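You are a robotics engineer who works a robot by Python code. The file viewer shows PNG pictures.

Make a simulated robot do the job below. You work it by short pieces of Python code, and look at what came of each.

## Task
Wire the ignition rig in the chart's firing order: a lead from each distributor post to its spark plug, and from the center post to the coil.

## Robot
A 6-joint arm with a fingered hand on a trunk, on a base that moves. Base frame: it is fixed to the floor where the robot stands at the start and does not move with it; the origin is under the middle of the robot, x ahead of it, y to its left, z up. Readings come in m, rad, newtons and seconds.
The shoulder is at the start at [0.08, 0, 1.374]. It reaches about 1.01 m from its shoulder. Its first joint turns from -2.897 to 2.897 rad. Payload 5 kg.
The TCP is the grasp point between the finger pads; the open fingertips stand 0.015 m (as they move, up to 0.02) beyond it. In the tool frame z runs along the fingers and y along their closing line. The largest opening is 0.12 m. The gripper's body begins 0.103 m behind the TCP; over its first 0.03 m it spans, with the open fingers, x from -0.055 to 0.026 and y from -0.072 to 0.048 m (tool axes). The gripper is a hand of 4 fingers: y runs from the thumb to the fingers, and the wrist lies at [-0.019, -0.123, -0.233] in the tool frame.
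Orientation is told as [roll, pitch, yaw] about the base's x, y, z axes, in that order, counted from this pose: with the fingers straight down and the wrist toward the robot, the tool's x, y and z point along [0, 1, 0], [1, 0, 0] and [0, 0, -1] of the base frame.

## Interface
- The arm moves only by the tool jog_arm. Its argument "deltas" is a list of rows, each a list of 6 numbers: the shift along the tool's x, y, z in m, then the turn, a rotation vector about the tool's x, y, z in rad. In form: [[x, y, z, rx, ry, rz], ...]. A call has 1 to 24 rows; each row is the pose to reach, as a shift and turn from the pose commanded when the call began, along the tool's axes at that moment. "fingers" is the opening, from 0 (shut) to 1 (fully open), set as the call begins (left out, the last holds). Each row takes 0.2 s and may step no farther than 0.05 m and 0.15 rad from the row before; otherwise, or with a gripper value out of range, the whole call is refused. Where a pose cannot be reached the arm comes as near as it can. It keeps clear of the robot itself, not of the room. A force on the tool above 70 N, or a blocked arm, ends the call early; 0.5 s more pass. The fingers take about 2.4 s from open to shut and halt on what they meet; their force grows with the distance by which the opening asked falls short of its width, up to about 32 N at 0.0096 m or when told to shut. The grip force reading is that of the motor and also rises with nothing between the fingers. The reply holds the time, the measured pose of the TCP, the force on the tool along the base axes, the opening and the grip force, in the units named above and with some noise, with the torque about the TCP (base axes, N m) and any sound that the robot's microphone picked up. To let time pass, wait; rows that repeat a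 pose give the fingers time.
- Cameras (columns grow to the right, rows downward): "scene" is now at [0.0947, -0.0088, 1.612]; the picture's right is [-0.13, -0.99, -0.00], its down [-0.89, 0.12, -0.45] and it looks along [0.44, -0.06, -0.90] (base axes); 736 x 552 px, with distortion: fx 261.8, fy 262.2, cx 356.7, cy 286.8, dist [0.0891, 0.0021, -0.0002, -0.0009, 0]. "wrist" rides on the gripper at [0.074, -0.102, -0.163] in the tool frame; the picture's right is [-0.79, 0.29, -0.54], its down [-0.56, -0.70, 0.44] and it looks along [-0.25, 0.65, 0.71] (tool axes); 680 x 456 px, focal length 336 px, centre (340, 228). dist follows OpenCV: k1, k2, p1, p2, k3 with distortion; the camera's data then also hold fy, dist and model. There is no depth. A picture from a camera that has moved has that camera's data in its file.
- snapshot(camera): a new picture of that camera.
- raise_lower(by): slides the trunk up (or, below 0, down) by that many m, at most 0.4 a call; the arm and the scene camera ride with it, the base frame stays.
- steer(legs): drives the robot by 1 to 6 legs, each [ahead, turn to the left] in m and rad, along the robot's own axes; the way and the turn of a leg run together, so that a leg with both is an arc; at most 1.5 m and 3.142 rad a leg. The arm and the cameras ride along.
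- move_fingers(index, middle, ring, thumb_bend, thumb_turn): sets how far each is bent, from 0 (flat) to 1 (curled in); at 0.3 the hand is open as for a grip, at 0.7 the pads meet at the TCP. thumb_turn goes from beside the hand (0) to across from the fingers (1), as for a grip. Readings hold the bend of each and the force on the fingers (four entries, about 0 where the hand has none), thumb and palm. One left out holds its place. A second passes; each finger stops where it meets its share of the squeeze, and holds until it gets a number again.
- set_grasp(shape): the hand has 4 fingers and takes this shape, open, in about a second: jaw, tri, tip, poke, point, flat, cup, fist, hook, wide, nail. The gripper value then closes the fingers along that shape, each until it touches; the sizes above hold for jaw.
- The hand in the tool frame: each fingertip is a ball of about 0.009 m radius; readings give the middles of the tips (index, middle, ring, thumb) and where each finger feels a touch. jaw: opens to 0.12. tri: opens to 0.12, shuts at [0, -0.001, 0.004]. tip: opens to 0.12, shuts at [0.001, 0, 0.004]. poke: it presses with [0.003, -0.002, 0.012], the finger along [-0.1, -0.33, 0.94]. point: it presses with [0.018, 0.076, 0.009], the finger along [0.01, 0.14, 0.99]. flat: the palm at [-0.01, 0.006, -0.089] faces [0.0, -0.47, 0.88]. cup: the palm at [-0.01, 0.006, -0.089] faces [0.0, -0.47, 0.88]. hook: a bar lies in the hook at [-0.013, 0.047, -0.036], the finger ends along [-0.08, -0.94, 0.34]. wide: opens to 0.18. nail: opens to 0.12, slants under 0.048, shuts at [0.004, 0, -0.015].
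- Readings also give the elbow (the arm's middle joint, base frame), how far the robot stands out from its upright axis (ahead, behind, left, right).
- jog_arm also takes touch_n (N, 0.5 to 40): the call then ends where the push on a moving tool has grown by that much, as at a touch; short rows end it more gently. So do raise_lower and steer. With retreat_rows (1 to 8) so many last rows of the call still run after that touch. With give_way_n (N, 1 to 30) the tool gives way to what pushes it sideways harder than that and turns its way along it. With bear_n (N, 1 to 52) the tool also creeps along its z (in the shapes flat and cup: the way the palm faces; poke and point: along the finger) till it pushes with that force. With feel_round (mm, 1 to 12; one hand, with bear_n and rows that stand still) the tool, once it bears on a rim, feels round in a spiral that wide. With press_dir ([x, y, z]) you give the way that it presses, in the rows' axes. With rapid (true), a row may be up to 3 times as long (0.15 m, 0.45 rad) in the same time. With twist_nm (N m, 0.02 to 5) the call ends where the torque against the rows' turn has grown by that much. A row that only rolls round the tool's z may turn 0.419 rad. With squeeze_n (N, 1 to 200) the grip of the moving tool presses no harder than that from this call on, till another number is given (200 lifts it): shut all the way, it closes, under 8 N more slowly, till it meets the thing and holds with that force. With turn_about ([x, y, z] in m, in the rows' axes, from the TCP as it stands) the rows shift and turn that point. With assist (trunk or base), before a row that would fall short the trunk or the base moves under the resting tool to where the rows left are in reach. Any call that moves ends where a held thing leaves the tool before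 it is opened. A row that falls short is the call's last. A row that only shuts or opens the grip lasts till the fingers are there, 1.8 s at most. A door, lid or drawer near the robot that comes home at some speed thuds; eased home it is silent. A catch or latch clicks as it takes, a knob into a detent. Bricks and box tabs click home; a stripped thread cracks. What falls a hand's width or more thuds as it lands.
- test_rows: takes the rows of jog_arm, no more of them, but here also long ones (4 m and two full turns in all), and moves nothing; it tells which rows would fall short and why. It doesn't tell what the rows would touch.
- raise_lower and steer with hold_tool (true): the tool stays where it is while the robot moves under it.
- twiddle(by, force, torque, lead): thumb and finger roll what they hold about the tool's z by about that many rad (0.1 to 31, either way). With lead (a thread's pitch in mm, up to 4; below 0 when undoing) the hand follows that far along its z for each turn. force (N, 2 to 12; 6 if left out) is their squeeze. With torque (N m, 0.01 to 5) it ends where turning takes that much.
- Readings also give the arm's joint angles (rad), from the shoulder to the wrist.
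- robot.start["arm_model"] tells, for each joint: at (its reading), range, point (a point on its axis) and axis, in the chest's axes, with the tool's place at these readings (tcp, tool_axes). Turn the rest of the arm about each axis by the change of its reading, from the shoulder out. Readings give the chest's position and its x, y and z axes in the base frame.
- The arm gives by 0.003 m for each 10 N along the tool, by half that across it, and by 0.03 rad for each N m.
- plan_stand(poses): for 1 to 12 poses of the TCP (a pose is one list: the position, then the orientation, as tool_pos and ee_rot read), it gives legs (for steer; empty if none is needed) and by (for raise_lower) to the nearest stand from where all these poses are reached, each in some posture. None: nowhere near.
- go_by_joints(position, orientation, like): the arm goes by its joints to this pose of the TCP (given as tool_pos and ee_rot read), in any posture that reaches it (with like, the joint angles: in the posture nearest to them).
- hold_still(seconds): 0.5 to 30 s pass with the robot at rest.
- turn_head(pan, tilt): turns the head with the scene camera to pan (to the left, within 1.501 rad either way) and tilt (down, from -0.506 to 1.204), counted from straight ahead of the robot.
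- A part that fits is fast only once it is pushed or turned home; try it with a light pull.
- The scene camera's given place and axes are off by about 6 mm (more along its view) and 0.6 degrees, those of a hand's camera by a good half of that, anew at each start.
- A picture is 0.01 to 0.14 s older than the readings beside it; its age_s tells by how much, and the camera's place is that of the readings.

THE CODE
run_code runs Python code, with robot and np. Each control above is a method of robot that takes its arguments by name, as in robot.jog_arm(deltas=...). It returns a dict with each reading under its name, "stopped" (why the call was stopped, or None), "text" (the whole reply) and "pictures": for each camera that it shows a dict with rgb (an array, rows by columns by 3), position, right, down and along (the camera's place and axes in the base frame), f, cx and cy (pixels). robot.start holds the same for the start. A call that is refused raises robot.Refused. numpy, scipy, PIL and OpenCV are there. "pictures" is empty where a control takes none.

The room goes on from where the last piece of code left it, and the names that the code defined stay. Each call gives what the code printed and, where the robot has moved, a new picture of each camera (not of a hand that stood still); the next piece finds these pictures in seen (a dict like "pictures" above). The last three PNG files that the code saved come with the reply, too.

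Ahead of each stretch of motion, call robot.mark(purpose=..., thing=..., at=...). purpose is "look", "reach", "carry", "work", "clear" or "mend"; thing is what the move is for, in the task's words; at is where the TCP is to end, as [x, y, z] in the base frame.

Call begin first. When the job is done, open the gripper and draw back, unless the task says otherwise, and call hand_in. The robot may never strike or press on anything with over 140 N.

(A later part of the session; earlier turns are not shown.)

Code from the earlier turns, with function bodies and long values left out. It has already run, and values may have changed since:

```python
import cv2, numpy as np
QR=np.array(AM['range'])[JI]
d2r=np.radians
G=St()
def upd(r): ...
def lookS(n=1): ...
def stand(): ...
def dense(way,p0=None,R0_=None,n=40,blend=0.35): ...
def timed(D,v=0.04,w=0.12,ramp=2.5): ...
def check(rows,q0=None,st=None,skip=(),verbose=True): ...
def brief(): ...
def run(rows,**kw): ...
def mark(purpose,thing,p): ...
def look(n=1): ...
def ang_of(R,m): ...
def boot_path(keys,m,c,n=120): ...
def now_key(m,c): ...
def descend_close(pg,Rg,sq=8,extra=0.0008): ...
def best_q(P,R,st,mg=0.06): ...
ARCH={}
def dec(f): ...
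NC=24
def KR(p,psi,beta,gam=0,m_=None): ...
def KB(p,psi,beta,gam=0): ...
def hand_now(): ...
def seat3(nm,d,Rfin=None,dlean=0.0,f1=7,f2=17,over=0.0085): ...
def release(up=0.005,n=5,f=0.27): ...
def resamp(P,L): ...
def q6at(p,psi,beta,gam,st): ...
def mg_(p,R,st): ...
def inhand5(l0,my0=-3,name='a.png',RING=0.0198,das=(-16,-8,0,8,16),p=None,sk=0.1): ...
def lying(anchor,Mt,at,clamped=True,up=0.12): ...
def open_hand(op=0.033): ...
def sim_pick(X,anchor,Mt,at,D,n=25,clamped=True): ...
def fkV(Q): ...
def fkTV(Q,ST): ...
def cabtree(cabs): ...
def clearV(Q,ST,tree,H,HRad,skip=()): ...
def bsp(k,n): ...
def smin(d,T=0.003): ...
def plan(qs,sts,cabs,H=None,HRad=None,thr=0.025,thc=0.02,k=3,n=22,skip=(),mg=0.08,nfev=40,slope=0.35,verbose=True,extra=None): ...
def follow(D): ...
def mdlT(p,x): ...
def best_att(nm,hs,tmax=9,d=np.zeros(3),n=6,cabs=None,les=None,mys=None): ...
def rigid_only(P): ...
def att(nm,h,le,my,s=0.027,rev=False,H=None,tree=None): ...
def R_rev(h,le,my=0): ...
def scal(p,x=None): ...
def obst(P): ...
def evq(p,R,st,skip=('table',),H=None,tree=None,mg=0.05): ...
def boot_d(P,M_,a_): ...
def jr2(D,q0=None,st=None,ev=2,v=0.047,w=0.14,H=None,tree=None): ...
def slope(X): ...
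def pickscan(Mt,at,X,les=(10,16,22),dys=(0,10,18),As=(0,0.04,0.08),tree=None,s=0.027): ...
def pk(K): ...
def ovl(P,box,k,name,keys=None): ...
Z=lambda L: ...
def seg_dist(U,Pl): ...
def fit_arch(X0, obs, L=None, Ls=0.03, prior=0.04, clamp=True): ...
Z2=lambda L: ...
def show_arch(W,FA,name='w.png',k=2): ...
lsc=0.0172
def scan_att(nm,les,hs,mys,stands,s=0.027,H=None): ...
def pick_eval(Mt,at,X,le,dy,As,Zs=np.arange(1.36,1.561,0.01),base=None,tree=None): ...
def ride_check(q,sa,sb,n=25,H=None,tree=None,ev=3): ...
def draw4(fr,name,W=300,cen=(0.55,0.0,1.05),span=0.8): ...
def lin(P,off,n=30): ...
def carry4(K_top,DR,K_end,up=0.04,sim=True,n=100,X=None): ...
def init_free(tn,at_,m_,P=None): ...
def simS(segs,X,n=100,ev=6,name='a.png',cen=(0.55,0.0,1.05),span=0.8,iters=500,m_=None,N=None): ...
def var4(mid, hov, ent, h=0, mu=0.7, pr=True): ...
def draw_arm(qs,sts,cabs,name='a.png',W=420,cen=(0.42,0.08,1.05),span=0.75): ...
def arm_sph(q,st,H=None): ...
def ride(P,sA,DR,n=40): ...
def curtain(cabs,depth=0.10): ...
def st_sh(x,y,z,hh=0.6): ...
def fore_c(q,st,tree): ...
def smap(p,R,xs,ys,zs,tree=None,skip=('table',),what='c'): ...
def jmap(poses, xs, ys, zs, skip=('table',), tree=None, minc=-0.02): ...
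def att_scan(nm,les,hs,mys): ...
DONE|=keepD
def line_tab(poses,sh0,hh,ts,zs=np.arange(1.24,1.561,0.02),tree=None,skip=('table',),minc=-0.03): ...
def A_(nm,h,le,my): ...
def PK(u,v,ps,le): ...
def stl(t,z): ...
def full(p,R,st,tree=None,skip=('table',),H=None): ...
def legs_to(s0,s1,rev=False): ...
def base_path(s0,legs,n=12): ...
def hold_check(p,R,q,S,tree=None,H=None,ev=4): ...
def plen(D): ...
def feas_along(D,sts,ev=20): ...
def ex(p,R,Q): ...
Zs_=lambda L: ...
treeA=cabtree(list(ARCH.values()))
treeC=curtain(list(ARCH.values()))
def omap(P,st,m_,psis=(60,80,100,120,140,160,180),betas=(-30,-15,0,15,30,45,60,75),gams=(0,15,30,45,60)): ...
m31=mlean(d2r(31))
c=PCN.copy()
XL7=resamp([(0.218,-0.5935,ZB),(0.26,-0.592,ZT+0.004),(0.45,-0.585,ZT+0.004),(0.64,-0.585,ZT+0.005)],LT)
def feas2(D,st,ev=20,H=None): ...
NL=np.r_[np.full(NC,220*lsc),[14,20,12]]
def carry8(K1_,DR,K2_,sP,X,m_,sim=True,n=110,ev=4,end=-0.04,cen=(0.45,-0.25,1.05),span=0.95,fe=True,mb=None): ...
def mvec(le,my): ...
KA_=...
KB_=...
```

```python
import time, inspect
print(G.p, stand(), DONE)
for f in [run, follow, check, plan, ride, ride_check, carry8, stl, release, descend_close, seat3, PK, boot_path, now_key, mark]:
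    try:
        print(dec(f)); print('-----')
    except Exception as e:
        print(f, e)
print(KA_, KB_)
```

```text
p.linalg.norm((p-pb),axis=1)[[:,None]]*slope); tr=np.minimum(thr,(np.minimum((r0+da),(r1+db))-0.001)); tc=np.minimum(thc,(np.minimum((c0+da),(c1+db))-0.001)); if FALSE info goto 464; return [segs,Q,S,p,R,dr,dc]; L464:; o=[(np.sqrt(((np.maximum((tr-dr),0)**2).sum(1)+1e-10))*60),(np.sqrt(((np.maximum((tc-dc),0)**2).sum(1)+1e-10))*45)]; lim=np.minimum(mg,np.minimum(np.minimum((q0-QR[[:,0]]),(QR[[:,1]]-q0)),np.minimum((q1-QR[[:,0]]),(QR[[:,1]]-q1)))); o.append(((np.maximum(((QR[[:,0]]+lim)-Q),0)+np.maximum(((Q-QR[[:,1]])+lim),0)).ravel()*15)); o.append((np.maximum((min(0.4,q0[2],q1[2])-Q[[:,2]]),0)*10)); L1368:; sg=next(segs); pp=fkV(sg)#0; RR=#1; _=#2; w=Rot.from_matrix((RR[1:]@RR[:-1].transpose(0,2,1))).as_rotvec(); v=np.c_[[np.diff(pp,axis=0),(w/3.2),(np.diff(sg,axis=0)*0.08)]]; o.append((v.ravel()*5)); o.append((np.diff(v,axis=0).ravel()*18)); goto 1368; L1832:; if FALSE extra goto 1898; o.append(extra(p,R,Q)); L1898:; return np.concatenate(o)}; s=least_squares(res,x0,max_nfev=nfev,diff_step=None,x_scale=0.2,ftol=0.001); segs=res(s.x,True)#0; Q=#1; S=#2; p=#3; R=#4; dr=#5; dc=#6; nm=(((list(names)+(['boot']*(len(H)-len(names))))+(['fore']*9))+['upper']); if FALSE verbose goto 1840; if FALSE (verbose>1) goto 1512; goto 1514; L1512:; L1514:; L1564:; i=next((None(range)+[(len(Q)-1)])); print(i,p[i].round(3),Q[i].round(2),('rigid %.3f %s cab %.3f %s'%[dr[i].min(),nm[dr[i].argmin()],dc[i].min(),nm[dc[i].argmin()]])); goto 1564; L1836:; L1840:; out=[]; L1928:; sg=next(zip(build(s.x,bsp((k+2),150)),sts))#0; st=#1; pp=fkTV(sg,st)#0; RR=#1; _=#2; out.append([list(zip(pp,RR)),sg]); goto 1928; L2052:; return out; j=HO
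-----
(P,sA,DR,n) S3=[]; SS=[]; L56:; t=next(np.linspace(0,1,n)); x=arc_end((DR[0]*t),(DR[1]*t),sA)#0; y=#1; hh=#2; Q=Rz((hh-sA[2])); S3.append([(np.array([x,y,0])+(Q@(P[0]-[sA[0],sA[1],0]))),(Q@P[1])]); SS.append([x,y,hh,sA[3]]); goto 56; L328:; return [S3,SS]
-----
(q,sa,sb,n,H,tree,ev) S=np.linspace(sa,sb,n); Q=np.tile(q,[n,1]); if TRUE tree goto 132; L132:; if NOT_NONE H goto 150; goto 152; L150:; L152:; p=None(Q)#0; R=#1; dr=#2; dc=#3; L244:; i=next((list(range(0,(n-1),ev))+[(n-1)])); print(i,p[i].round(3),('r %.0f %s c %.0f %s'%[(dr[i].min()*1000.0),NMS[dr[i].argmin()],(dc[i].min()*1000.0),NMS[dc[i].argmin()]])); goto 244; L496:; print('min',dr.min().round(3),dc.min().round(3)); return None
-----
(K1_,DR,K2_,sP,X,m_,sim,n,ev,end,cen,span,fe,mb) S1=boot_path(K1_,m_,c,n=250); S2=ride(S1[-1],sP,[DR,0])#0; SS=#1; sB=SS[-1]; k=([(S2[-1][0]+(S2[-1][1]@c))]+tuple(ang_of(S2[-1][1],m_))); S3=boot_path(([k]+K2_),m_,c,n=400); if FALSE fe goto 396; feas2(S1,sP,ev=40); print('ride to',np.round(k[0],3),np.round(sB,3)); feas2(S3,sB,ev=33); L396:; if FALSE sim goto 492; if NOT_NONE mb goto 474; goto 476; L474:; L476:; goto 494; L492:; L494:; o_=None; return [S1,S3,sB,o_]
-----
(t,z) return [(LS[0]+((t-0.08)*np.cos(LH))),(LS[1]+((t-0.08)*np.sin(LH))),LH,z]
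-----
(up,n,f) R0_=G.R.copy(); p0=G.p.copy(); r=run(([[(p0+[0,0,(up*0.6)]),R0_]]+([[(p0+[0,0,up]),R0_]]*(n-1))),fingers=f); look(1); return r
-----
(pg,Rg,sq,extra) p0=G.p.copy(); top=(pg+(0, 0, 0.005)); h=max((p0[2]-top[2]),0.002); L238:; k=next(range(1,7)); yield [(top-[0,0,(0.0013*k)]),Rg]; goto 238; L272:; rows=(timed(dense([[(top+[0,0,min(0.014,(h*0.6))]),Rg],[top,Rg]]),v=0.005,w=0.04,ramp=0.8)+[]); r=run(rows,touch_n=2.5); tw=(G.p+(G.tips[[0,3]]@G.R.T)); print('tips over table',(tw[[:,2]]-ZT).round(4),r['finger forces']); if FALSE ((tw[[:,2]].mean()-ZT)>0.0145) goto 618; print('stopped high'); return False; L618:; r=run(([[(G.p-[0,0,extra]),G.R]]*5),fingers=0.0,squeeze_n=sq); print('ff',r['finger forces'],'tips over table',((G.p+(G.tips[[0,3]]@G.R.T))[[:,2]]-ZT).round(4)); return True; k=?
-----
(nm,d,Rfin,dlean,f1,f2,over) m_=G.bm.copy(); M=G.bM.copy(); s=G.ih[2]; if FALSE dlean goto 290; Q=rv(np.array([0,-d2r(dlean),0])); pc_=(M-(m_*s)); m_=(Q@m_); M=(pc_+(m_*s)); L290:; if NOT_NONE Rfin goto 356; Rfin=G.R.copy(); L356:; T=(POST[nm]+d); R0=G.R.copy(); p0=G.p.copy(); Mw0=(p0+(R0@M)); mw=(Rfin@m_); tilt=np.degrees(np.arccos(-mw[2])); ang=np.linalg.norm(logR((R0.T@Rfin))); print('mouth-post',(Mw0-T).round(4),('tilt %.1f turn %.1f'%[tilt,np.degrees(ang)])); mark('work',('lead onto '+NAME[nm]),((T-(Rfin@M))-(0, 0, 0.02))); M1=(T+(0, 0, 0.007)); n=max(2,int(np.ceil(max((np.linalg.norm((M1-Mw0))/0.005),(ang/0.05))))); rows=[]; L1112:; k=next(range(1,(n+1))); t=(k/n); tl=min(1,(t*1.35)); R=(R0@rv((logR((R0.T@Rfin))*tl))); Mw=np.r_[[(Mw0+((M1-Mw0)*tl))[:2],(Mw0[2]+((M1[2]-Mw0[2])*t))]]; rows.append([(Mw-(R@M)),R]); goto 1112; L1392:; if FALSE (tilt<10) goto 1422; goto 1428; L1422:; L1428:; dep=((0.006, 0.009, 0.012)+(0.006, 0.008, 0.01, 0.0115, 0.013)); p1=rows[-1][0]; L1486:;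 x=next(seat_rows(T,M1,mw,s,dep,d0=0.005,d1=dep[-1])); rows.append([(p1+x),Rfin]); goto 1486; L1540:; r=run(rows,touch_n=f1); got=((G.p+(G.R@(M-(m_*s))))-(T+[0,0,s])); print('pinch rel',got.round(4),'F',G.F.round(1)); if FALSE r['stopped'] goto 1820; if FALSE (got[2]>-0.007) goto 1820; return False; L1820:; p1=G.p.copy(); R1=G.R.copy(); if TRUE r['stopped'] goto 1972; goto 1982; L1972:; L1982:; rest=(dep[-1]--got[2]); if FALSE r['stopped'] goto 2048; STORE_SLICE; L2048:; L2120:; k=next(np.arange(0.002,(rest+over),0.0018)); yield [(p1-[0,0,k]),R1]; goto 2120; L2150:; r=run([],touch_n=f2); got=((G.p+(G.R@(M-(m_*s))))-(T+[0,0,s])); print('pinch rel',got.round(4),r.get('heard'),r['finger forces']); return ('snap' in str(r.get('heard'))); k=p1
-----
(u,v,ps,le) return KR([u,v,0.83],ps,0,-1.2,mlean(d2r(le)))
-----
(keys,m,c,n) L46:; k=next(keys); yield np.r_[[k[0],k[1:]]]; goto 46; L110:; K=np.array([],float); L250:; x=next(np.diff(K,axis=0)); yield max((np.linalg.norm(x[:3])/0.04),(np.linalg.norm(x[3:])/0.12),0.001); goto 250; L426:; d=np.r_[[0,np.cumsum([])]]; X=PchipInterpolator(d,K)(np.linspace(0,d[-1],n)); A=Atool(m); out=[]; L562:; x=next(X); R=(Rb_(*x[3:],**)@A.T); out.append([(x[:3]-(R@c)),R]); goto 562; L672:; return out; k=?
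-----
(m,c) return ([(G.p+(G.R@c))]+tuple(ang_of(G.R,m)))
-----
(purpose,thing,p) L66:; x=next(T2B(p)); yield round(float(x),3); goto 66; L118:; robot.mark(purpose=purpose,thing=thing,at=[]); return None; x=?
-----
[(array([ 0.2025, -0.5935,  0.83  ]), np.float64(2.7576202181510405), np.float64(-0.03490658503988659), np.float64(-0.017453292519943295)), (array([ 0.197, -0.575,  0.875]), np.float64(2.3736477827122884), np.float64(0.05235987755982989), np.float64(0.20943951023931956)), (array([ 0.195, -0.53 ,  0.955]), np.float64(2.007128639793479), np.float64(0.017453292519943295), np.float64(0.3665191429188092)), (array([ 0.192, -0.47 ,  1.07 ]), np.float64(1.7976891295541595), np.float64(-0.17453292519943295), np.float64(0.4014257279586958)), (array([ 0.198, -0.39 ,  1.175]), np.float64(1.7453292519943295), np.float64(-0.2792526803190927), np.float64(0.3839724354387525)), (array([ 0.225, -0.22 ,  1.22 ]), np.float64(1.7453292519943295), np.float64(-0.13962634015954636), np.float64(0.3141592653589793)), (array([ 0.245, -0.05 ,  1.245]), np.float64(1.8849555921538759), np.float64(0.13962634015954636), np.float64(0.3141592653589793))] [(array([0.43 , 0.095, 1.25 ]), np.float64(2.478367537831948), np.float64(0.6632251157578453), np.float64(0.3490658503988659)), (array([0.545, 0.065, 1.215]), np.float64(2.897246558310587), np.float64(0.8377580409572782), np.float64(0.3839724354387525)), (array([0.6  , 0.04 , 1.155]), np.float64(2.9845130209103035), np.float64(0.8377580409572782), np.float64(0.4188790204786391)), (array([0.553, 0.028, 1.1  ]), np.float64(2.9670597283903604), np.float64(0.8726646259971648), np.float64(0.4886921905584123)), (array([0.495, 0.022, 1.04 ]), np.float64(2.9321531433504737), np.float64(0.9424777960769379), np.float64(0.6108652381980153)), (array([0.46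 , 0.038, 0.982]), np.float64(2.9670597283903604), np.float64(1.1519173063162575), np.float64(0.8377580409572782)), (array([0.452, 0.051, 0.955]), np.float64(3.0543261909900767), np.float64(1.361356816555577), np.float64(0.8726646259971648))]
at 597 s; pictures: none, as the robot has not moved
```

```python
print(G.p, stand(), DONE)
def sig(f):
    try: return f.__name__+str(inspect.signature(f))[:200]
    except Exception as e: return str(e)
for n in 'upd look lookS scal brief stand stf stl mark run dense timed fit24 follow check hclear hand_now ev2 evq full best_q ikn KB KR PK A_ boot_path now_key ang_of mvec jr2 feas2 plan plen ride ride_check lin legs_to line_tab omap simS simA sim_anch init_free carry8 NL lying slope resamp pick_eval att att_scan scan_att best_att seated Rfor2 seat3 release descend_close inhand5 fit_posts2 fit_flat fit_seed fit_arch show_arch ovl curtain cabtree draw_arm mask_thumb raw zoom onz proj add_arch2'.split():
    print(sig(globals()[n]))
```

```text
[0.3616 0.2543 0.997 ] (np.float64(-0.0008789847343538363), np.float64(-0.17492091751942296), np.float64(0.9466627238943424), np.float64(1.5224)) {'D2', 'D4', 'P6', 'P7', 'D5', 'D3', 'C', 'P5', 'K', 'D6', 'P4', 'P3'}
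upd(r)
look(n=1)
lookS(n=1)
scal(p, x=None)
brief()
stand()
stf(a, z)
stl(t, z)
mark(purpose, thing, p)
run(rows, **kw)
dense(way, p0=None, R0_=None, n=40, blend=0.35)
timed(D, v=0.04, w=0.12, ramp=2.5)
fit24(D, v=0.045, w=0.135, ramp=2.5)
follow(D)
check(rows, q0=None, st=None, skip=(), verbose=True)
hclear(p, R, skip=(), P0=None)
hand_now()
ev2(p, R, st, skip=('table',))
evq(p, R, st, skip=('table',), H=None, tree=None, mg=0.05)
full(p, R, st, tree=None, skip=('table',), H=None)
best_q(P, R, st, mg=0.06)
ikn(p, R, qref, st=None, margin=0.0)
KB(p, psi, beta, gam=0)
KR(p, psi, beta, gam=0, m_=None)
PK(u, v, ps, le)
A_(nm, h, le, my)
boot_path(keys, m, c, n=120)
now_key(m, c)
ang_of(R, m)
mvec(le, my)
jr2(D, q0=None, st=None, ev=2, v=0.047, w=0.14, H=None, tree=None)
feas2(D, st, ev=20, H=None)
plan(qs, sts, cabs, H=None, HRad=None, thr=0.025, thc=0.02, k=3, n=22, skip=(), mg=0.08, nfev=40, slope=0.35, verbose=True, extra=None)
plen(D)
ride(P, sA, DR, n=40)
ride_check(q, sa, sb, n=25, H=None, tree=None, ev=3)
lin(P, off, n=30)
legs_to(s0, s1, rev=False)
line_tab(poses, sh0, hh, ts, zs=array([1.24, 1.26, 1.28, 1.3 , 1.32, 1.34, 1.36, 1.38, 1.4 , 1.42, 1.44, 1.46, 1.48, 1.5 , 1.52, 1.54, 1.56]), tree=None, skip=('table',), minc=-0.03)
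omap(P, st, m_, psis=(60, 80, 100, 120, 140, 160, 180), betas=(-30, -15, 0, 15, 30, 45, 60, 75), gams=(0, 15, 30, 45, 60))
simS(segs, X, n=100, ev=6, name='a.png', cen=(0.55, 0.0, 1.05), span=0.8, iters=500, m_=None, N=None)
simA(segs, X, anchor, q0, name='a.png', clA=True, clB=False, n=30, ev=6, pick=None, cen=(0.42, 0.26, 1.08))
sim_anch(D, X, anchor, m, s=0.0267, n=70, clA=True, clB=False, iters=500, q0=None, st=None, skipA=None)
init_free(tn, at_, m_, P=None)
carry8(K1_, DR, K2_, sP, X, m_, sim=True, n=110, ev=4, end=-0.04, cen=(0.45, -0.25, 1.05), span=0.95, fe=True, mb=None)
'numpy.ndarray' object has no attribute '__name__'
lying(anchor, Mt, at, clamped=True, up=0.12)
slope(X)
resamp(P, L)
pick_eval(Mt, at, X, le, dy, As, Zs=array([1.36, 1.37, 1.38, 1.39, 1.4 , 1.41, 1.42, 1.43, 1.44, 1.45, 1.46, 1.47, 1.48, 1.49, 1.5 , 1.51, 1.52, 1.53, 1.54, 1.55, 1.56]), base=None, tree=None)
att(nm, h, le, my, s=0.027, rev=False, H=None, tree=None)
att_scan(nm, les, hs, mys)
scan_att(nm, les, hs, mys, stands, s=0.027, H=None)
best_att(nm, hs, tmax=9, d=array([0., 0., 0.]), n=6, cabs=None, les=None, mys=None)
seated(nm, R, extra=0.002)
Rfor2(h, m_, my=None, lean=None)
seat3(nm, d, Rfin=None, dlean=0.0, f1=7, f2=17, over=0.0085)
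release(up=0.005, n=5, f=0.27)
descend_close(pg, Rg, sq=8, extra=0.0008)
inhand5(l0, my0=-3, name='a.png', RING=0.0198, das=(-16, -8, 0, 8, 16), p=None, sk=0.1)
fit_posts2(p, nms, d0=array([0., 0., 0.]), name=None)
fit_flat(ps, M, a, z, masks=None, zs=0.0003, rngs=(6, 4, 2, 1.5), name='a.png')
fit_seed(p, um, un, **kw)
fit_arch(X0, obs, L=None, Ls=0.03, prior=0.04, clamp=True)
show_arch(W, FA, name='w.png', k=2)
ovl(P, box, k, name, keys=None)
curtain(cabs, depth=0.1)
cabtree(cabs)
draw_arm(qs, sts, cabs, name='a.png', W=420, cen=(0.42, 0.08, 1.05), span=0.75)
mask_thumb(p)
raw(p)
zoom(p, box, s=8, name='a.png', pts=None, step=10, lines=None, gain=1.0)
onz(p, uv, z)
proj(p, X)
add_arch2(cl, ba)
at 597 s; pictures: none, as the robot has not moved
```

```python
for f in [run, follow, check, look, lookS, stand, full, evq]:
    print(f.__name__, dec(f)[:1500]); print('-----')
```

```text
run (rows) n=int(np.ceil((len(rows)/24))); m=int(np.ceil((len(rows)/n))); L214:; i=next(range(0,len(rows),m)); r=upd(robot.jog_arm(*(),**map('deltas',rel(rows[i:(i+m)],G.p,G.R))+*kw)); if TRUE r['stopped'] goto 396; goto 214; L396:; goto 404; L400:; L404:; brief(); return r
-----
follow (D) dp=(G.p-D[0][0]); dR=logR((G.R@D[0][1].T)); n=len(D); L198:; i=next(enumerate(D))#0; p=#1#0; R=#1; yield [(p+(dp*max(0,(1-((3*i)/n))))),(rv((dR*max(0,(1-((3*i)/n)))))@R)]; goto 198; L342:; return []; R=?; p=?; i=?
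-----
check (rows,q0,st,skip,verbose) if NOT_NONE q0 goto 40; goto 42; L40:; L42:; q=q0; worst=(9,); mj=9; step=0; qs=[]; L82:; i=next(enumerate(rows))#0; p=#1#0; R=#1; qn=ikn(p,R,q,st); if NOT_NONE qn goto 200; if FALSE verbose goto 196; print('row',i,'of',len(rows),'unreachable',p,'last q',q); L196:; return None; L200:; step=max(step,np.abs((qn-q)).max()); q=qn; qs.append(q); if FALSE (i>1) goto 476; goto 478; L476:; L478:; mj=mj; c=clear(q,st,skip); if TRUE (c[0]<worst[0]) goto 532; goto 82; L532:; worst=(c+[i]); goto 82; L546:; min(mj,(q-QR[[:,0]]).min(),(QR[[:,1]]-q).min()); if FALSE verbose goto 660; print('rows',len(rows),'clear',worst,('joint margin %.2f'%mj),('max step %.2f'%step),'end q',q.round(2)); L660:; return dict(q=q,clear=worst,mj=mj,step=step,qs=qs)
-----
look (n) ims=[]; L28:; i=next(range(n)); setW(robot.snapshot(camera='wrist')['pictures']['wrist']); ims.append(G.W['rgb'].astype(float)); goto 28; L212:; G.W['rgb']=np.mean(ims,0).round().astype('u1'); return G.W
-----
lookS (n) ims=[]; L28:; i=next(range(n)); r=robot.snapshot(camera='scene'); P=toT(r['pictures']['scene']); ims.append(P['rgb'].astype(float)); goto 28; L186:; P['rgb']=np.mean(ims,0).round().astype('u1'); G.S=P; return P
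-----
stand () return [G.cp[0],G.cp[1],np.arctan2(G.cR[(1, 0)],G.cR[(0, 0)]),G.cp[2]]
-----
full (p,R,st,tree,skip,H) q=best_q(p,R,st,0.03); if NOT_NONE q goto 36; return None; L36:; if TRUE tree goto 128; L128:; if NOT_NONE H goto 146; goto 148; L146:; L148:; None(q[None])#0; _=#1; dr=#2; dc=#3; nh=(len(HR)-10); return [q,('arm r%.0f c%.0f hand r%.0f'%[(dr[[0,nh:]].min()*1000.0),(dc[[0,nh:]].min()*1000.0),(dr[[0,:nh]].min()*1000.0)])]
-----
evq (p,R,st,skip,H,tree,mg) q=best_q(p,R,st,mg); if NOT_NONE q goto 34; return None; L34:; if TRUE tree goto 80; L80:; if NOT_NONE H goto 98; goto 100; L98:; L100:; None(q[None])#0; _=#1; dr=#2; dc=#3; return [q,float(dr.min()),NMS[dr.argmin()],float(dc.min()),NMS[dc.argmin()]]
-----
at 597 s; pictures: none, as the robot has not moved
```

```python
from PIL import Image
look(2); lookS(2)
Image.fromarray(G.W['rgb']).resize((1020,684)).save('w.png')
Image.fromarray(G.S['rgb']).resize((1104,828)).save('s.png')
for f in [plan]:
    print(f.__name__, dec(f)[:2500]); print('-----')
print(G.q if hasattr(G,'q') else None, QR)
```

```text
plan (qs,sts,cabs,H,HRad,thr,thc,k,n,skip,mg,nfev,slope,verbose,extra) if NOT_NONE H goto 66; goto 68; L66:; L68:; H=H; if NOT_NONE HRad goto 88; goto 90; L88:; L90:; HRad=HRad; tree=cabtree(cabs); B=bsp((k+2),n); C=[]; L152:; L=next(qs); L=np.array(L); s=np.r_[[0,np.cumsum(np.linalg.norm(np.diff(L,axis=0),axis=1))]]; s=(s/=s[-1]); L452:; j=next(range(6)); yield np.interp(np.linspace(0,1,n),s,L[[:,j]]); goto 452; L564:; Qi=np.array([]).T; c_=np.linalg.lstsq(B[[:,1:-1]],((Qi-np.outer(B[[:,0]],L[0]))-np.outer(B[[:,-1]],L[-1])),rcond=None)[0]; C=(C+=(list(c_)+[L[-1]])); goto 152; L868:; q0=np.array(qs[0][0]); q1=C[-1]; x0=np.array(C[:-1]).ravel(); build=fn{(x,B) Cc=np.r_[[[q0],x.reshape(-1,6),[q1]]]; L134:;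 i=next(range(len(qs))); yield (B@Cc[(i*(k+1)):(((i*(k+1))+k)+2)]); goto 134; L192:; return []; i=?}; allq=fn{(x) segs=build(x); Q=[]; S=[]; L50:; i=next(enumerate(segs))#0; sg=#1; if FALSE i goto 254; Q.append(np.tile(sg[0],(5, 1))); S.append(np.linspace(sts[(i-1)],sts[i],7)[1:-1]); L254:; Q.append(sg); S.append(np.tile(sts[i],[n,1])); goto 50; L376:; return [segs,np.concatenate(Q),np.concatenate(S)]}; _=allq(x0)#0; Q=#1; S=#2; p=clearV(Q,S,tree,H,HRad,skip)#0; R=#1; dr=#2; dc=#3; r0=[dr[0],dr[-1],dc[0],dc[-1]]#0; r1=#1; c0=#2; c1=#3; pa=p[0]; pb=p[-1]; res=fn{(x,info) segs=allq(x)#0; Q=#1; S=#2; p=clearV(Q,S,tree,H,HRad,skip)#0; R=#1; dr=#2; dc=#3; da=(np.linalg.norm((p-pa),axis=1)[[:,None]]*slope); db=(np.linalg.norm((p-pb),axis=1)[[:,None]]*slope); tr=np.minimum(thr,(np.minimum((r0+da),(r1+db))-0.001)); tc=np.minimum(thc,(np.minimum((c0+da),(c1+db))-0.001)); if FALSE info goto 464; return [segs,Q,S,p,R,dr,dc]; L464:; o=[(np.sqrt(((np.maximum((tr-dr),0)**2).sum(1)+1e-10))*60),(np.sqrt(((np.maximum((tc-dc),0)**2).sum(1)+1e-10))*45)]; lim=np.minimum(mg,np.minimum(np.minimum((q0-QR[[:,0]]),(QR[[:,1]]-q0)),np.minimum((q1-QR[[:,0]]),(QR[[:,1]]-q1)))); o.append(((np.maximum(((QR[[:,0]]+lim)-Q),0)+np.maximum(((Q-QR[[:,1]])+lim),0)).ravel()*15)); o.append((np.maximum((min(0.4,q0[2],q1[2])-Q[[:,2]]),0)*10)); L1368:; sg=next(segs); pp=fkV(sg)#0; RR=#1; _=#2; w=Rot.from_matrix((RR[1:]@RR[:-1].transpose(0,2,1))).as_rotvec(); v=np.c_[[np.diff(pp,axis=0),(w/3.2),(np.diff(sg,axis=0)*0.08)]]; o.append((v.ravel()*5)); o.append((np.diff(v,axis=0).ravel()*18)); goto 1368; L1832:; if FALSE extra goto 1898; o.append(extra(p,R,Q)); L1898:; return np.concatenate(o)}; s=least_squares(res,x0,max_nfev=nfev,diff_step=None,x_scale=0.2,ftol=0.001); segs=res(s.x,True)#0; Q=#1; S=#2; p=#3;
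-----
[-0.424 -0.131  1.681 -1.375 -1.04   0.115] [[-2.8623  2.8623]
 [-0.22    2.1642]
 [ 0.0349  2.5656]
 [-2.8623  2.8623]
 [-2.0071  2.0071]
 [-3.002   3.002 ]]
at 597 s; pictures: w.png, s.png
```

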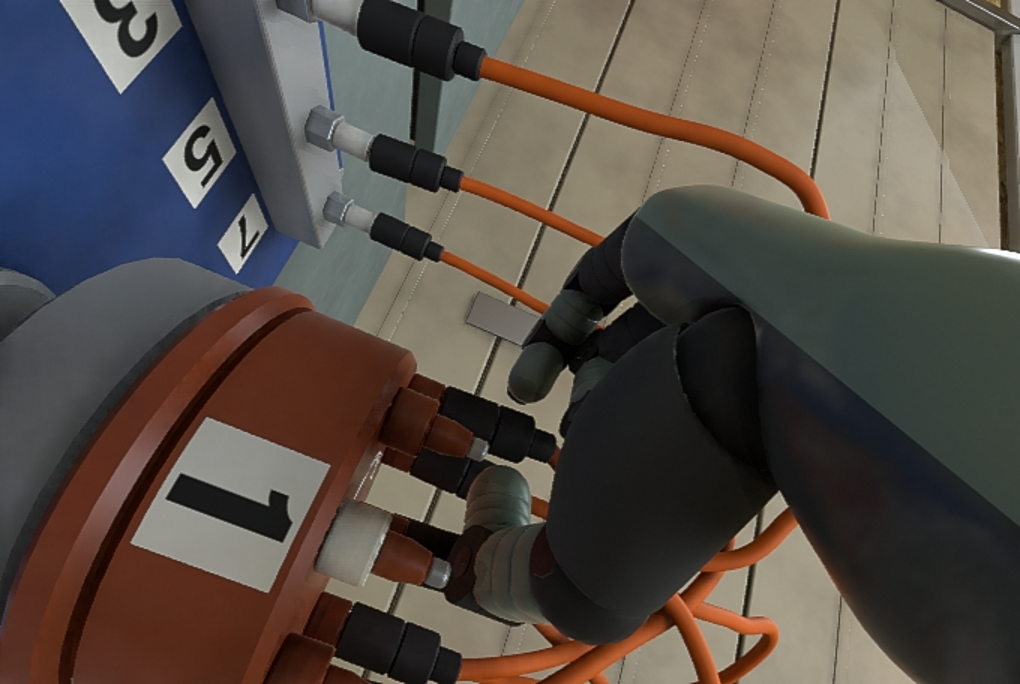

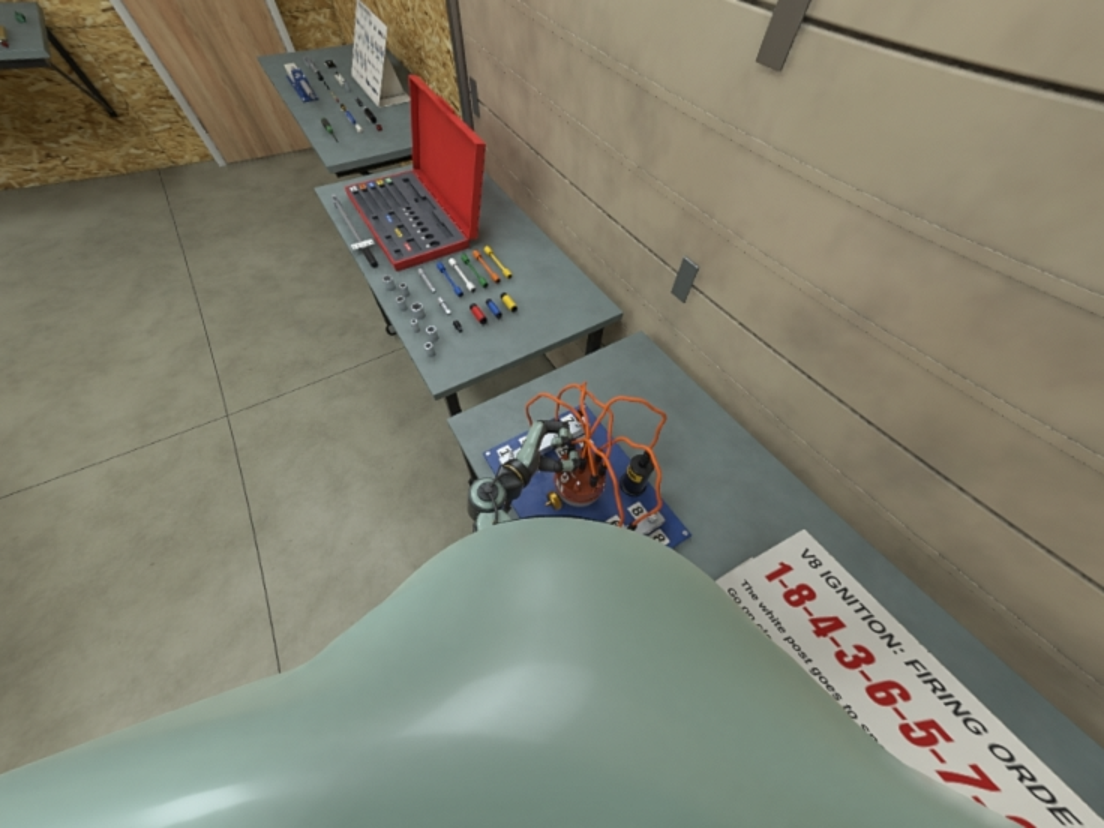

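```python
print([k for k in ARCH], type(ARCH[list(ARCH)[0]]), np.shape(ARCH[list(ARCH)[0]]))
H0=hand_now(); print(np.shape(H0))
st=stand()
for off in [(0,0,0),(-0.01,0,0.003),(-0.02,0,0.006),(-0.03,0,0.012),(-0.03,0.01,0.012),(-0.045,0.015,0.02),(-0.06,0.02,0.03),(-0.08,0.02,0.04),(-0.1,0.02,0.06),(-0.12,0.0,0.08)]:
    p=G.p+np.array(off); r=evq(p,G.R,st,H=H0,tree=treeA,mg=0.0)
    print(off, None if r is None else (r[0].round(2), round(r[1]*1e3),r[2],round(r[3]*1e3),r[4]))
print(G.R.round(3)); print(G.tips)
print(dec(jr2)[:1500])
```

```text
['P6D4', 'P3D3', 'P5D5', 'KC', 'P7D6', 'P4D2'] <class 'numpy.ndarray'> (25, 3)
(52, 3)
(0, 0, 0) (array([-0.42, -0.13,  1.69, -1.37, -1.03,  0.11]), -1, 'thumb', 7, 'thumb')
(-0.01, 0, 0.003) (array([-0.45, -0.14,  1.7 , -1.37, -1.06,  0.11]), 5, 'thumb', 11, 'thumb')
(-0.02, 0, 0.006) (array([-0.48, -0.14,  1.72, -1.37, -1.1 ,  0.1 ]), 9, 'thumb', 17, 'idx')
(-0.03, 0, 0.012) (array([-0.51, -0.15,  1.74, -1.36, -1.13,  0.09]), 15, 'thumb', 21, 'idx')
(-0.03, 0.01, 0.012) (array([-0.51, -0.12,  1.72, -1.36, -1.13,  0.09]), 15, 'thumb', 23, 'thumb')
(-0.045, 0.015, 0.02) (array([-0.56, -0.12,  1.73, -1.36, -1.18,  0.08]), 28, 'thumb', 24, 'idx')
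(-0.06, 0.02, 0.03) (array([-0.6 , -0.11,  1.75, -1.35, -1.23,  0.06]), 45, 'thumb', 25, 'idx')
(-0.08, 0.02, 0.04) (array([-0.66, -0.11,  1.78, -1.35, -1.3 ,  0.04]), 65, 'thumb', 37, 'idx')
(-0.1, 0.02, 0.06) (array([-0.72, -0.1 ,  1.84, -1.35, -1.37, -0.01]), 93, 'thumb', 47, 'idx')
(-0.12, 0.0, 0.08) (array([-0.79, -0.14,  1.93, -1.36, -1.45, -0.05]), 112, 'idx', 73, 'idx')
[[-0.23   0.325  0.917]
 [ 0.129  0.944 -0.303]
 [-0.965  0.049 -0.259]]
[[ 0.0038  0.0237 -0.0145]
 [-0.0121 -0.0031 -0.0621]
 [-0.0334 -0.0079 -0.0694]
 [ 0.0021 -0.0252 -0.0179]]
(D,q0,st,ev,v,w,H,tree) if TRUE st goto 38; L38:; st=stand(); rows=timed(D,v=v,w=w); cc=check(rows,q0=q0,st=st,skip=('table',)); if FALSE cc goto 750; Q=np.array(cc['qs']); if TRUE tree goto 186; L186:; if NOT_NONE H goto 204; goto 206; L204:; L206:; p=None(Q)#0; R=#1; dr=#2; dc=#3; L334:; i=next((list(range(0,(len(Q)-1),ev))+[(len(Q)-1)])); print(i,(p[i]+(R[i]@PCN)).round(3),Q[i].round(2),('r %.0f %s c %.0f %s'%[(dr[i].min()*1000.0),NMS[dr[i].argmin()],(dc[i].min()*1000.0),NMS[dc[i].argmin()]])); goto 334; L646:; print(('min: rigid %.0f cable %.0f'%[(dr.min()*1000.0),(dc.min()*1000.0)])); L750:; return cc
at 597 s; pictures: none, as the robot has not moved
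```

```python
sF=stl(-0.31,1.455)
pg,Rg=PK(0.2025,-0.5935,d2r(158),33) if False else PK(0.2025,-0.5935,158,33)
print(pg,Rg.round(2))
for dz in (0,0.04,0.06):
    print(dz, full(pg+[0,0,dz],Rg,sF,tree=treeC))
print(dec(KR)); print(dec(KB)); print(dec(feas2)); print(dec(legs_to)); print(dec(cabtree)[:600]); print(dec(curtain)[:600])
print(sF, stand())
```

```text
[ 0.1984 -0.59    0.8148] [[-0.77  0.37 -0.51]
 [ 0.32  0.93  0.19]
 [ 0.54 -0.02 -0.84]]
0 (array([ 1.5583,  0.57  ,  0.7211,  0.5275, -1.9267, -1.5782]), 'arm r186 c616 hand r130')
0.04 None
0.06 None
(p,psi,beta,gam,m_) if NOT_NONE m_ goto 108; goto 110; L108:; L110:; R=(Atool@None(m).T); return [(np.array(p,float)-(R@PCN)),R]
(p,psi,beta,gam) return [np.array(p,float),d2r(psi),d2r(beta),d2r(gam)]
(D,st,ev,H) L102:; i=next((list(range(0,(len(D)-1),ev))+[(len(D)-1)])); p=D[i]#0; R=#1; L174:; q=next(ik_all(*to_chest(p,R,st),**map('margin',-0.5))); if TRUE (abs(q[0])<2.5) goto 220; goto 174; L220:; if TRUE (q[2]>0.2) goto 242; goto 174; L242:; if TRUE (q[4]<0) goto 264; goto 174; L264:; yield q; goto 174; L272:; Q=[]; if TRUE Q goto 372; print(i,(p+(R@c)).round(3),'-'); goto 102; L372:; q=Q[0]; mm=np.minimum((q-QR[[:,0]]),(QR[[:,1]]-q)); j=mm.argmin(); if NOT_NONE H goto 604; goto 606; L604:; L606:; None(q[None])#0; _=#1; dr=#2; dc=#3; print(i,(p+(R@c)).round(3),q.round(2),('%5.2f q%d'%[mm[j],(j+1)]),('r%.0f %s c%.0f %s'%[(dr.min()*1000.0),NMS[dr.argmin()],(dc.min()*1000.0),NMS[dc.argmin()]])); goto 102; L936:; return None; q=?
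(s0,s1,rev) d=(np.array(s1[:2])-np.array(s0[:2])); if FALSE rev goto 200; goto 202; L200:; L202:; b=(np.pi+0); if FALSE rev goto 356; goto 358; L356:; L358:; return [float(np.linalg.norm(d)),[(-1*1),0],[0,float(wrap((s1[2]-b)))]]
(cabs) L60:; X=next(cabs); L144:; a=next(zip(X[:-1],X[1:]))#0; b=#1; yield np.linspace(a,b,5); goto 144; L202:; yield np.concatenate([]); goto 60; L226:; return cKDTree(np.concatenate([])); b=?; a=?
(cabs,depth) P=[]; L10:; X=next(cabs); L94:; a=next(zip(X[:-1],X[1:]))#0; b=#1; yield np.linspace(a,b,3); goto 94; L152:; Xd=np.concatenate([]); L224:; dz=next(np.arange(0,(depth+1e-06),0.01)); Y=(Xd-[0,0,dz]); if FALSE dz goto 308; goto 310; L308:; L310:; None(Y[(Y[[:,2]]>0.95)]); goto 224; L324:; goto 10; L332:; return cKDTree(np.concatenate(P)); b=?; a=?
[np.float64(-0.22423624839406453), np.float64(-0.4905166278062295), np.float64(0.9424777960769379), 1.455] (np.float64(-0.0008789847343538363), np.float64(-0.17492091751942296), np.float64(0.9466627238943424), np.float64(1.5224))
at 597 s; pictures: none, as the robot has not moved
```

```python
s0=stand(); sFh=stl(-0.31,s0[3]); sFh[2]=s0[2]
for zt in (1.44,1.455,1.47,1.485):
    print(zt,[ (lambda r: None if r is None else r.round(2)[[2,4]])(best_q(pg+[0,0,dz],Rg,stl(-0.31,zt),0.0)) for dz in (0,0.01,0.02,0.03)])
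qH=best_q(pg+[0,0,s0[3]-1.455],Rg,sFh,0.03); print(qH)
qw=best_q(G.p+[-0.06,0.015,0.025],G.R,s0,0.0)
qm=np.array([-0.3,0.1,2.1,-0.9,-1.4,-0.3])
cabs=list(ARCH.values())
out=plan([[G.q,qw,qm],[qm,qH]],[s0,sFh],cabs,H=H0,thr=0.05,thc=0.04,k=3,mg=0.08,skip=(),verbose=2)
```

```text
1.44 [array([ 0.81, -1.98]), None, None, None]
1.455 [array([ 0.72, -1.93]), array([ 0.78, -1.97]), array([ 0.84, -2.  ]), None]
1.47 [array([ 0.61, -1.86]), array([ 0.69, -1.91]), array([ 0.75, -1.95]), array([ 0.81, -1.98])]
1.485 [array([ 0.45, -1.77]), array([ 0.56, -1.83]), array([ 0.65, -1.88]), array([ 0.72, -1.93])]
[ 1.5625  0.5715  0.7183  0.5273 -1.9257 -1.5788]
0 [0.36  0.255 0.995] [-0.42 -0.13  1.68 -1.38 -1.04  0.12] rigid -0.001 thumb cab 0.008 thumb
2 [0.295 0.26  1.016] [-0.63 -0.14  1.74 -1.39 -1.24  0.09] rigid 0.039 thumb cab 0.043 idx
4 [0.246 0.262 1.037] [-0.78 -0.14  1.8  -1.39 -1.38  0.07] rigid 0.086 thumb cab 0.070 idx
6 [0.213 0.263 1.056] [-0.87 -0.13  1.87 -1.37 -1.48  0.05] rigid 0.122 thumb cab 0.093 idx
8 [0.194 0.265 1.075] [-0.92 -0.12  1.94 -1.34 -1.54  0.02] rigid 0.148 thumb cab 0.108 idx
10 [0.191 0.267 1.094] [-0.91 -0.11  2.01 -1.31 -1.56 -0.02] rigid 0.163 thumb cab 0.110 idx
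12 [0.204 0.266 1.115] [-0.87 -0.09  2.08 -1.27 -1.56 -0.08] rigid 0.167 idx cab 0.100 idx
14 [0.23  0.26  1.136] [-0.79 -0.08  2.15 -1.23 -1.55 -0.15] rigid 0.159 idx cab 0.081 idx
16 [0.265 0.249 1.155] [-0.68 -0.07  2.22 -1.17 -1.53 -0.23] rigid 0.151 idx cab 0.058 idx
18 [0.302 0.236 1.169] [-0.55 -0.05  2.26 -1.1  -1.52 -0.31] rigid 0.146 thumb cab 0.043 idx
20 [0.338 0.224 1.174] [-0.42 -0.01  2.29 -1.   -1.52 -0.38] rigid 0.141 thumb cab 0.040 idx
22 [0.317 0.167 1.173] [-0.36  0.01  2.28 -0.94 -1.53 -0.41] rigid 0.142 idx cab 0.065 idx
24 [0.242 0.062 1.173] [-0.36  0.01  2.28 -0.94 -1.53 -0.41] rigid 0.186 idx cab 0.098 idx
26 [ 0.168 -0.043  1.173] [-0.36  0.01  2.28 -0.94 -1.53 -0.41] rigid 0.268 idx cab 0.180 idx
28 [ 0.155 -0.107  1.145] [-0.25  0.03  2.24 -0.84 -1.54 -0.44] rigid 0.268 idx cab 0.204 idx
30 [ 0.198 -0.134  1.09 ] [-0.05  0.06  2.13 -0.64 -1.56 -0.5 ] rigid 0.217 idx cab 0.164 idx
32 [ 0.236 -0.168  1.041] [ 0.14  0.11  2.   -0.46 -1.58 -0.59] rigid 0.188 idx cab 0.151 idx
34 [ 0.267 -0.21   0.997] [ 0.32  0.17  1.85 -0.29 -1.6  -0.69] rigid 0.169 idx cab 0.165 idx
36 [ 0.289 -0.258  0.96 ] [ 0.5   0.23  1.7  -0.13 -1.63 -0.8 ] rigid 0.131 idx cab 0.204 idx
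38 [ 0.301 -0.312  0.929] [ 0.68  0.28  1.55  0.02 -1.67 -0.93] rigid 0.101 idx cab 0.260 idx
40 [ 0.301 -0.369  0.906] [ 0.86  0.33  1.4   0.16 -1.71 -1.05] rigid 0.079 idx cab 0.324 idx
42 [ 0.29  -0.426  0.889] [ 1.03  0.39  1.25  0.29 -1.75 -1.18] rigid 0.065 idx cab 0.391 idx
44 [ 0.269 -0.483  0.88 ] [ 1.21  0.44  1.09  0.4  -1.8  -1.31] rigid 0.059 idx cab 0.459 idx
46 [ 0.239 -0.538  0.877] [ 1.39  0.5   0.91  0.48 -1.86 -1.44] rigid 0.060 idx cab 0.526 idx
48 [ 0.198 -0.59   0.882] [ 1.56  0.57  0.72  0.53 -1.93 -1.58] rigid 0.068 idx cab 0.589 idx
at 597 s; pictures: none, as the robot has not moved
```

```python
pW=G.p+np.array([-0.075,0.012,0.032])
D1_=dense([(G.p+[-0.025,0.002,0.007],G.R),(pW,G.R)])
cc=jr2(D1_,H=H0,tree=treeA,ev=1)
qW=cc['q']
ride_check(qW,s0,sFh,H=H0,tree=treeC,ev=3)
out=plan([[qW,qH]],[sFh],cabs,H=H0,thr=0.06,thc=0.04,k=3,mg=0.08,skip=(),verbose=2)
```

```text
rows 4 clear (-0.003, 'thumb', 'D2', 0) joint margin 0.09 max step 0.09 end q [-0.65 -0.13  1.78 -1.36 -1.28  0.06]
0 [0.336 0.259 1.   ] [-0.45 -0.14  1.7  -1.37 -1.06  0.11] r 4 thumb c 10 thumb
1 [0.307 0.263 1.011] [-0.54 -0.14  1.74 -1.36 -1.16  0.09] r 18 thumb c 30 idx
2 [0.28  0.268 1.025] [-0.62 -0.13  1.77 -1.36 -1.25  0.07] r 45 thumb c 37 idx
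3 [0.271 0.27  1.029] [-0.65 -0.13  1.78 -1.36 -1.28  0.06] r 54 thumb c 41 idx
min: rigid 4 cable 10
0 [0.287 0.266 1.029] r 54 thumb c 27 idx
3 [0.259 0.227 1.029] r 64 idx c 70 idx
6 [0.231 0.188 1.029] r 74 idx c 107 idx
9 [0.203 0.148 1.029] r 103 idx c 133 idx
12 [0.175 0.109 1.029] r 136 idx c 151 idx
15 [0.147 0.069 1.029] r 151 idx c 170 idx
18 [0.119 0.03  1.029] r 163 idx c 191 idx
21 [ 0.091 -0.01   1.029] r 187 idx c 219 idx
24 [ 0.063 -0.049  1.029] r 218 idx c 254 idx
min 0.054 0.027
0 [ 0.063 -0.049  1.029] [-0.65 -0.13  1.78 -1.36 -1.28  0.06] rigid 0.218 idx cab 0.254 idx
2 [ 0.099 -0.075  1.016] [-0.47 -0.14  1.91 -1.06 -1.26 -0.11] rigid 0.189 idx cab 0.222 idx
4 [ 0.131 -0.11   0.999] [-0.26 -0.14  2.01 -0.75 -1.27 -0.28] rigid 0.174 idx cab 0.202 idx
6 [ 0.159 -0.152  0.982] [-0.01 -0.14  2.06 -0.46 -1.3  -0.47] rigid 0.157 idx cab 0.196 ring
8 [ 0.182 -0.199  0.965] [ 0.25 -0.12  2.07 -0.18 -1.36 -0.65] rigid 0.141 idx cab 0.207 ring
10 [ 0.199 -0.249  0.947] [ 0.51 -0.09  2.03  0.07 -1.45 -0.82] rigid 0.125 idx cab 0.241 mid
12 [ 0.21  -0.305  0.929] [ 0.76 -0.04  1.93  0.27 -1.56 -0.98] rigid 0.109 idx cab 0.288 idx
14 [ 0.216 -0.364  0.911] [ 0.98  0.03  1.79  0.41 -1.68 -1.12] rigid 0.092 idx cab 0.346 idx
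16 [ 0.217 -0.427  0.895] [ 1.19  0.14  1.58  0.51 -1.8  -1.25] rigid 0.077 idx cab 0.414 idx
18 [ 0.214 -0.494  0.883] [ 1.36  0.28  1.29  0.56 -1.89 -1.38] rigid 0.067 idx cab 0.485 idx
20 [ 0.206 -0.56   0.879] [ 1.5   0.46  0.93  0.55 -1.93 -1.51] rigid 0.064 idx cab 0.556 idx
21 [ 0.198 -0.59   0.882] [ 1.56  0.57  0.72  0.53 -1.93 -1.58] rigid 0.068 idx cab 0.589 idx
at 597 s; pictures: none, as the robot has not moved
```

```python
mark('clear','lead on the distributor post of plug 4',pW)
r=run(timed(D1_,v=0.03,w=0.1))
look(2); lookS(1)
Image.fromarray(G.W['rgb']).resize((1020,684)).save('w.png')
```

```text
t 598.4 p [0.2841 0.2658 1.0274] F [-0.  -0.6  0.4] w 0.0266 grip 0.1 stop None {}
at 598 s; pictures: scene, wrist, w.png
```

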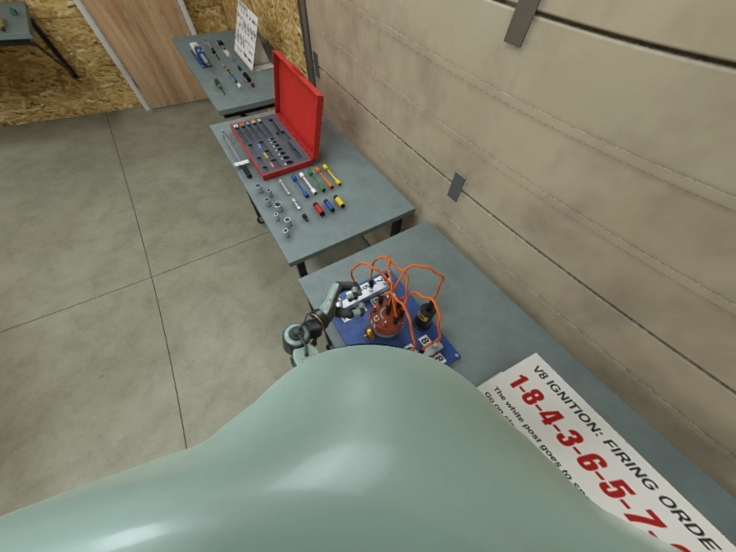

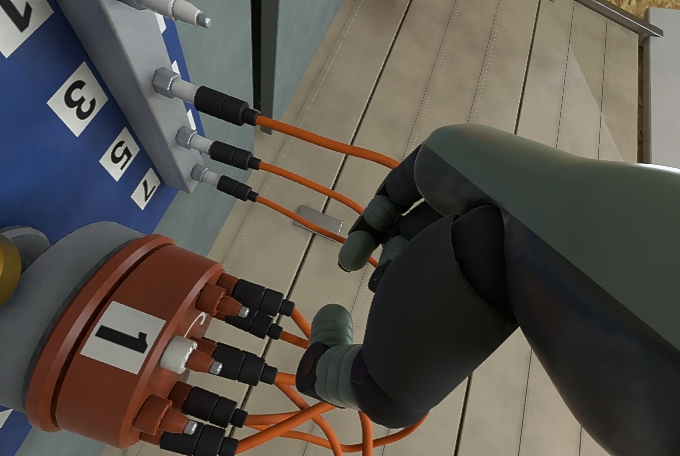

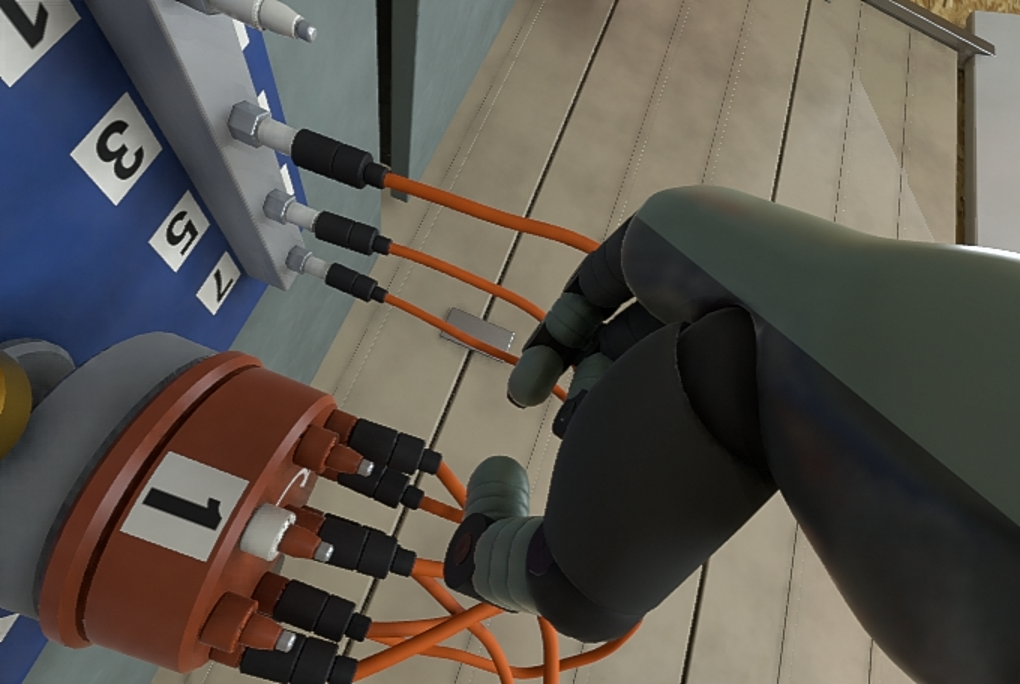

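```python
mark('reach','seventh lead',pg+[0,0,0.067])
r=upd(robot.steer(legs=[[-0.385,0.0]])); brief(); print(stand(), sFh)
print(dec(upd)[:900])
print(G.r.keys() if hasattr(G,'r') else '')
```

```text
t 601.1 p [ 0.0555 -0.0484  1.0268] F [-0.8 -0.3  0.1] w 0.0266 grip 0.1 stop None {}
(np.float64(-0.2262274790214995), np.float64(-0.48994957672762307), np.float64(0.9513632057326572), np.float64(1.5242)) [np.float64(-0.22423624839406453), np.float64(-0.4905166278062295), np.float64(0.9466627238943424), np.float64(1.5224)]
(r) G.r=r; G.q=np.array(r['joint angles'])[JI]; G.cp=B2T(r['chest position']); G.cR=(RTb.T@np.array(r['chest axes']).T); G.p=B2T(r['tool_pos']); G.R=(RTb.T@rpy2R(r['ee_rot'])); G.F=B2T(r['wrist_force']); G.tips=np.array(r['fingertips']); if TRUE r.get('pictures') goto 558; r.get('pictures'); L558:; pics=map(); L592:; k=next(pics.items())#0; v=#1; P=toT(v); P['tips']=G.tips; P['t']=r['t']; if FALSE (k=='wrist') goto 1012; G.W=P; if NONE CAM_R goto 876; G.R=(Rc(P)@CAM_R.T); G.p=(P['position']-(G.R@CAM_P)); L876:; P['tp']=G.p.copy(); P['tR']=G.R.copy(); goto 592; L1012:; G.S=P; goto 592; L1038:; return r
dict_keys(['stopped', 'text', 't', 'tool_pos', 'ee_rot', 'wrist_force', 'ft_torque', 'gripper_width', 'grasp_force', 'shape', 'bend', 'finger forces', 'fingertips', 'joint angles', 'elbow', 'trunk travel left (down, up)', 'robot x, y, heading', 'stands out', 'chest position', 'chest axes', 'head pan, tilt', 'pictures'])
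at 601 s; pictures: scene, wrist
```

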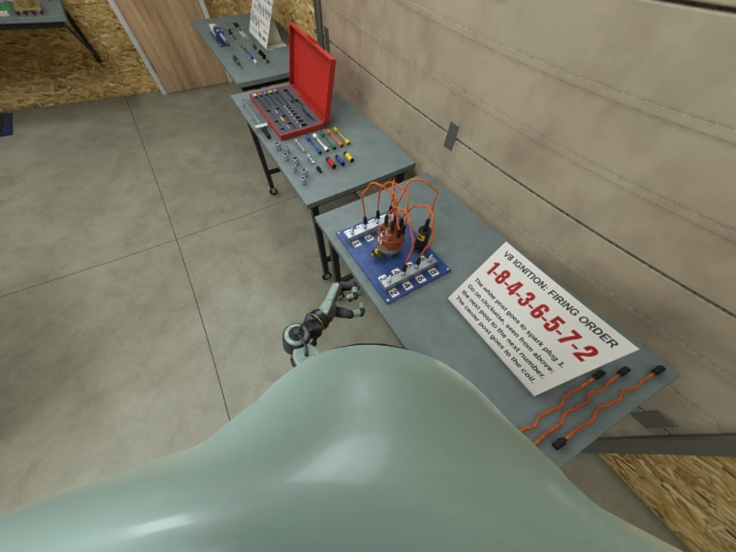

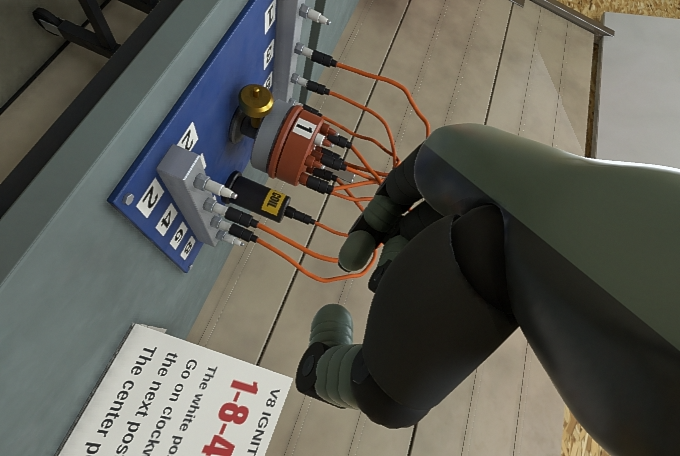

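```python
print(G.r['head pan, tilt'])
mark('look','spare leads',G.p)
r=upd(robot.turn_head(pan=-1.0,tilt=0.85)); lookS(3)
Image.fromarray(G.S['rgb']).resize((1472,1104),Image.LANCZOS).save('s.png')
```

```text
[0.098, 1.0]
at 603 s; pictures: scene, wrist, s.png
```

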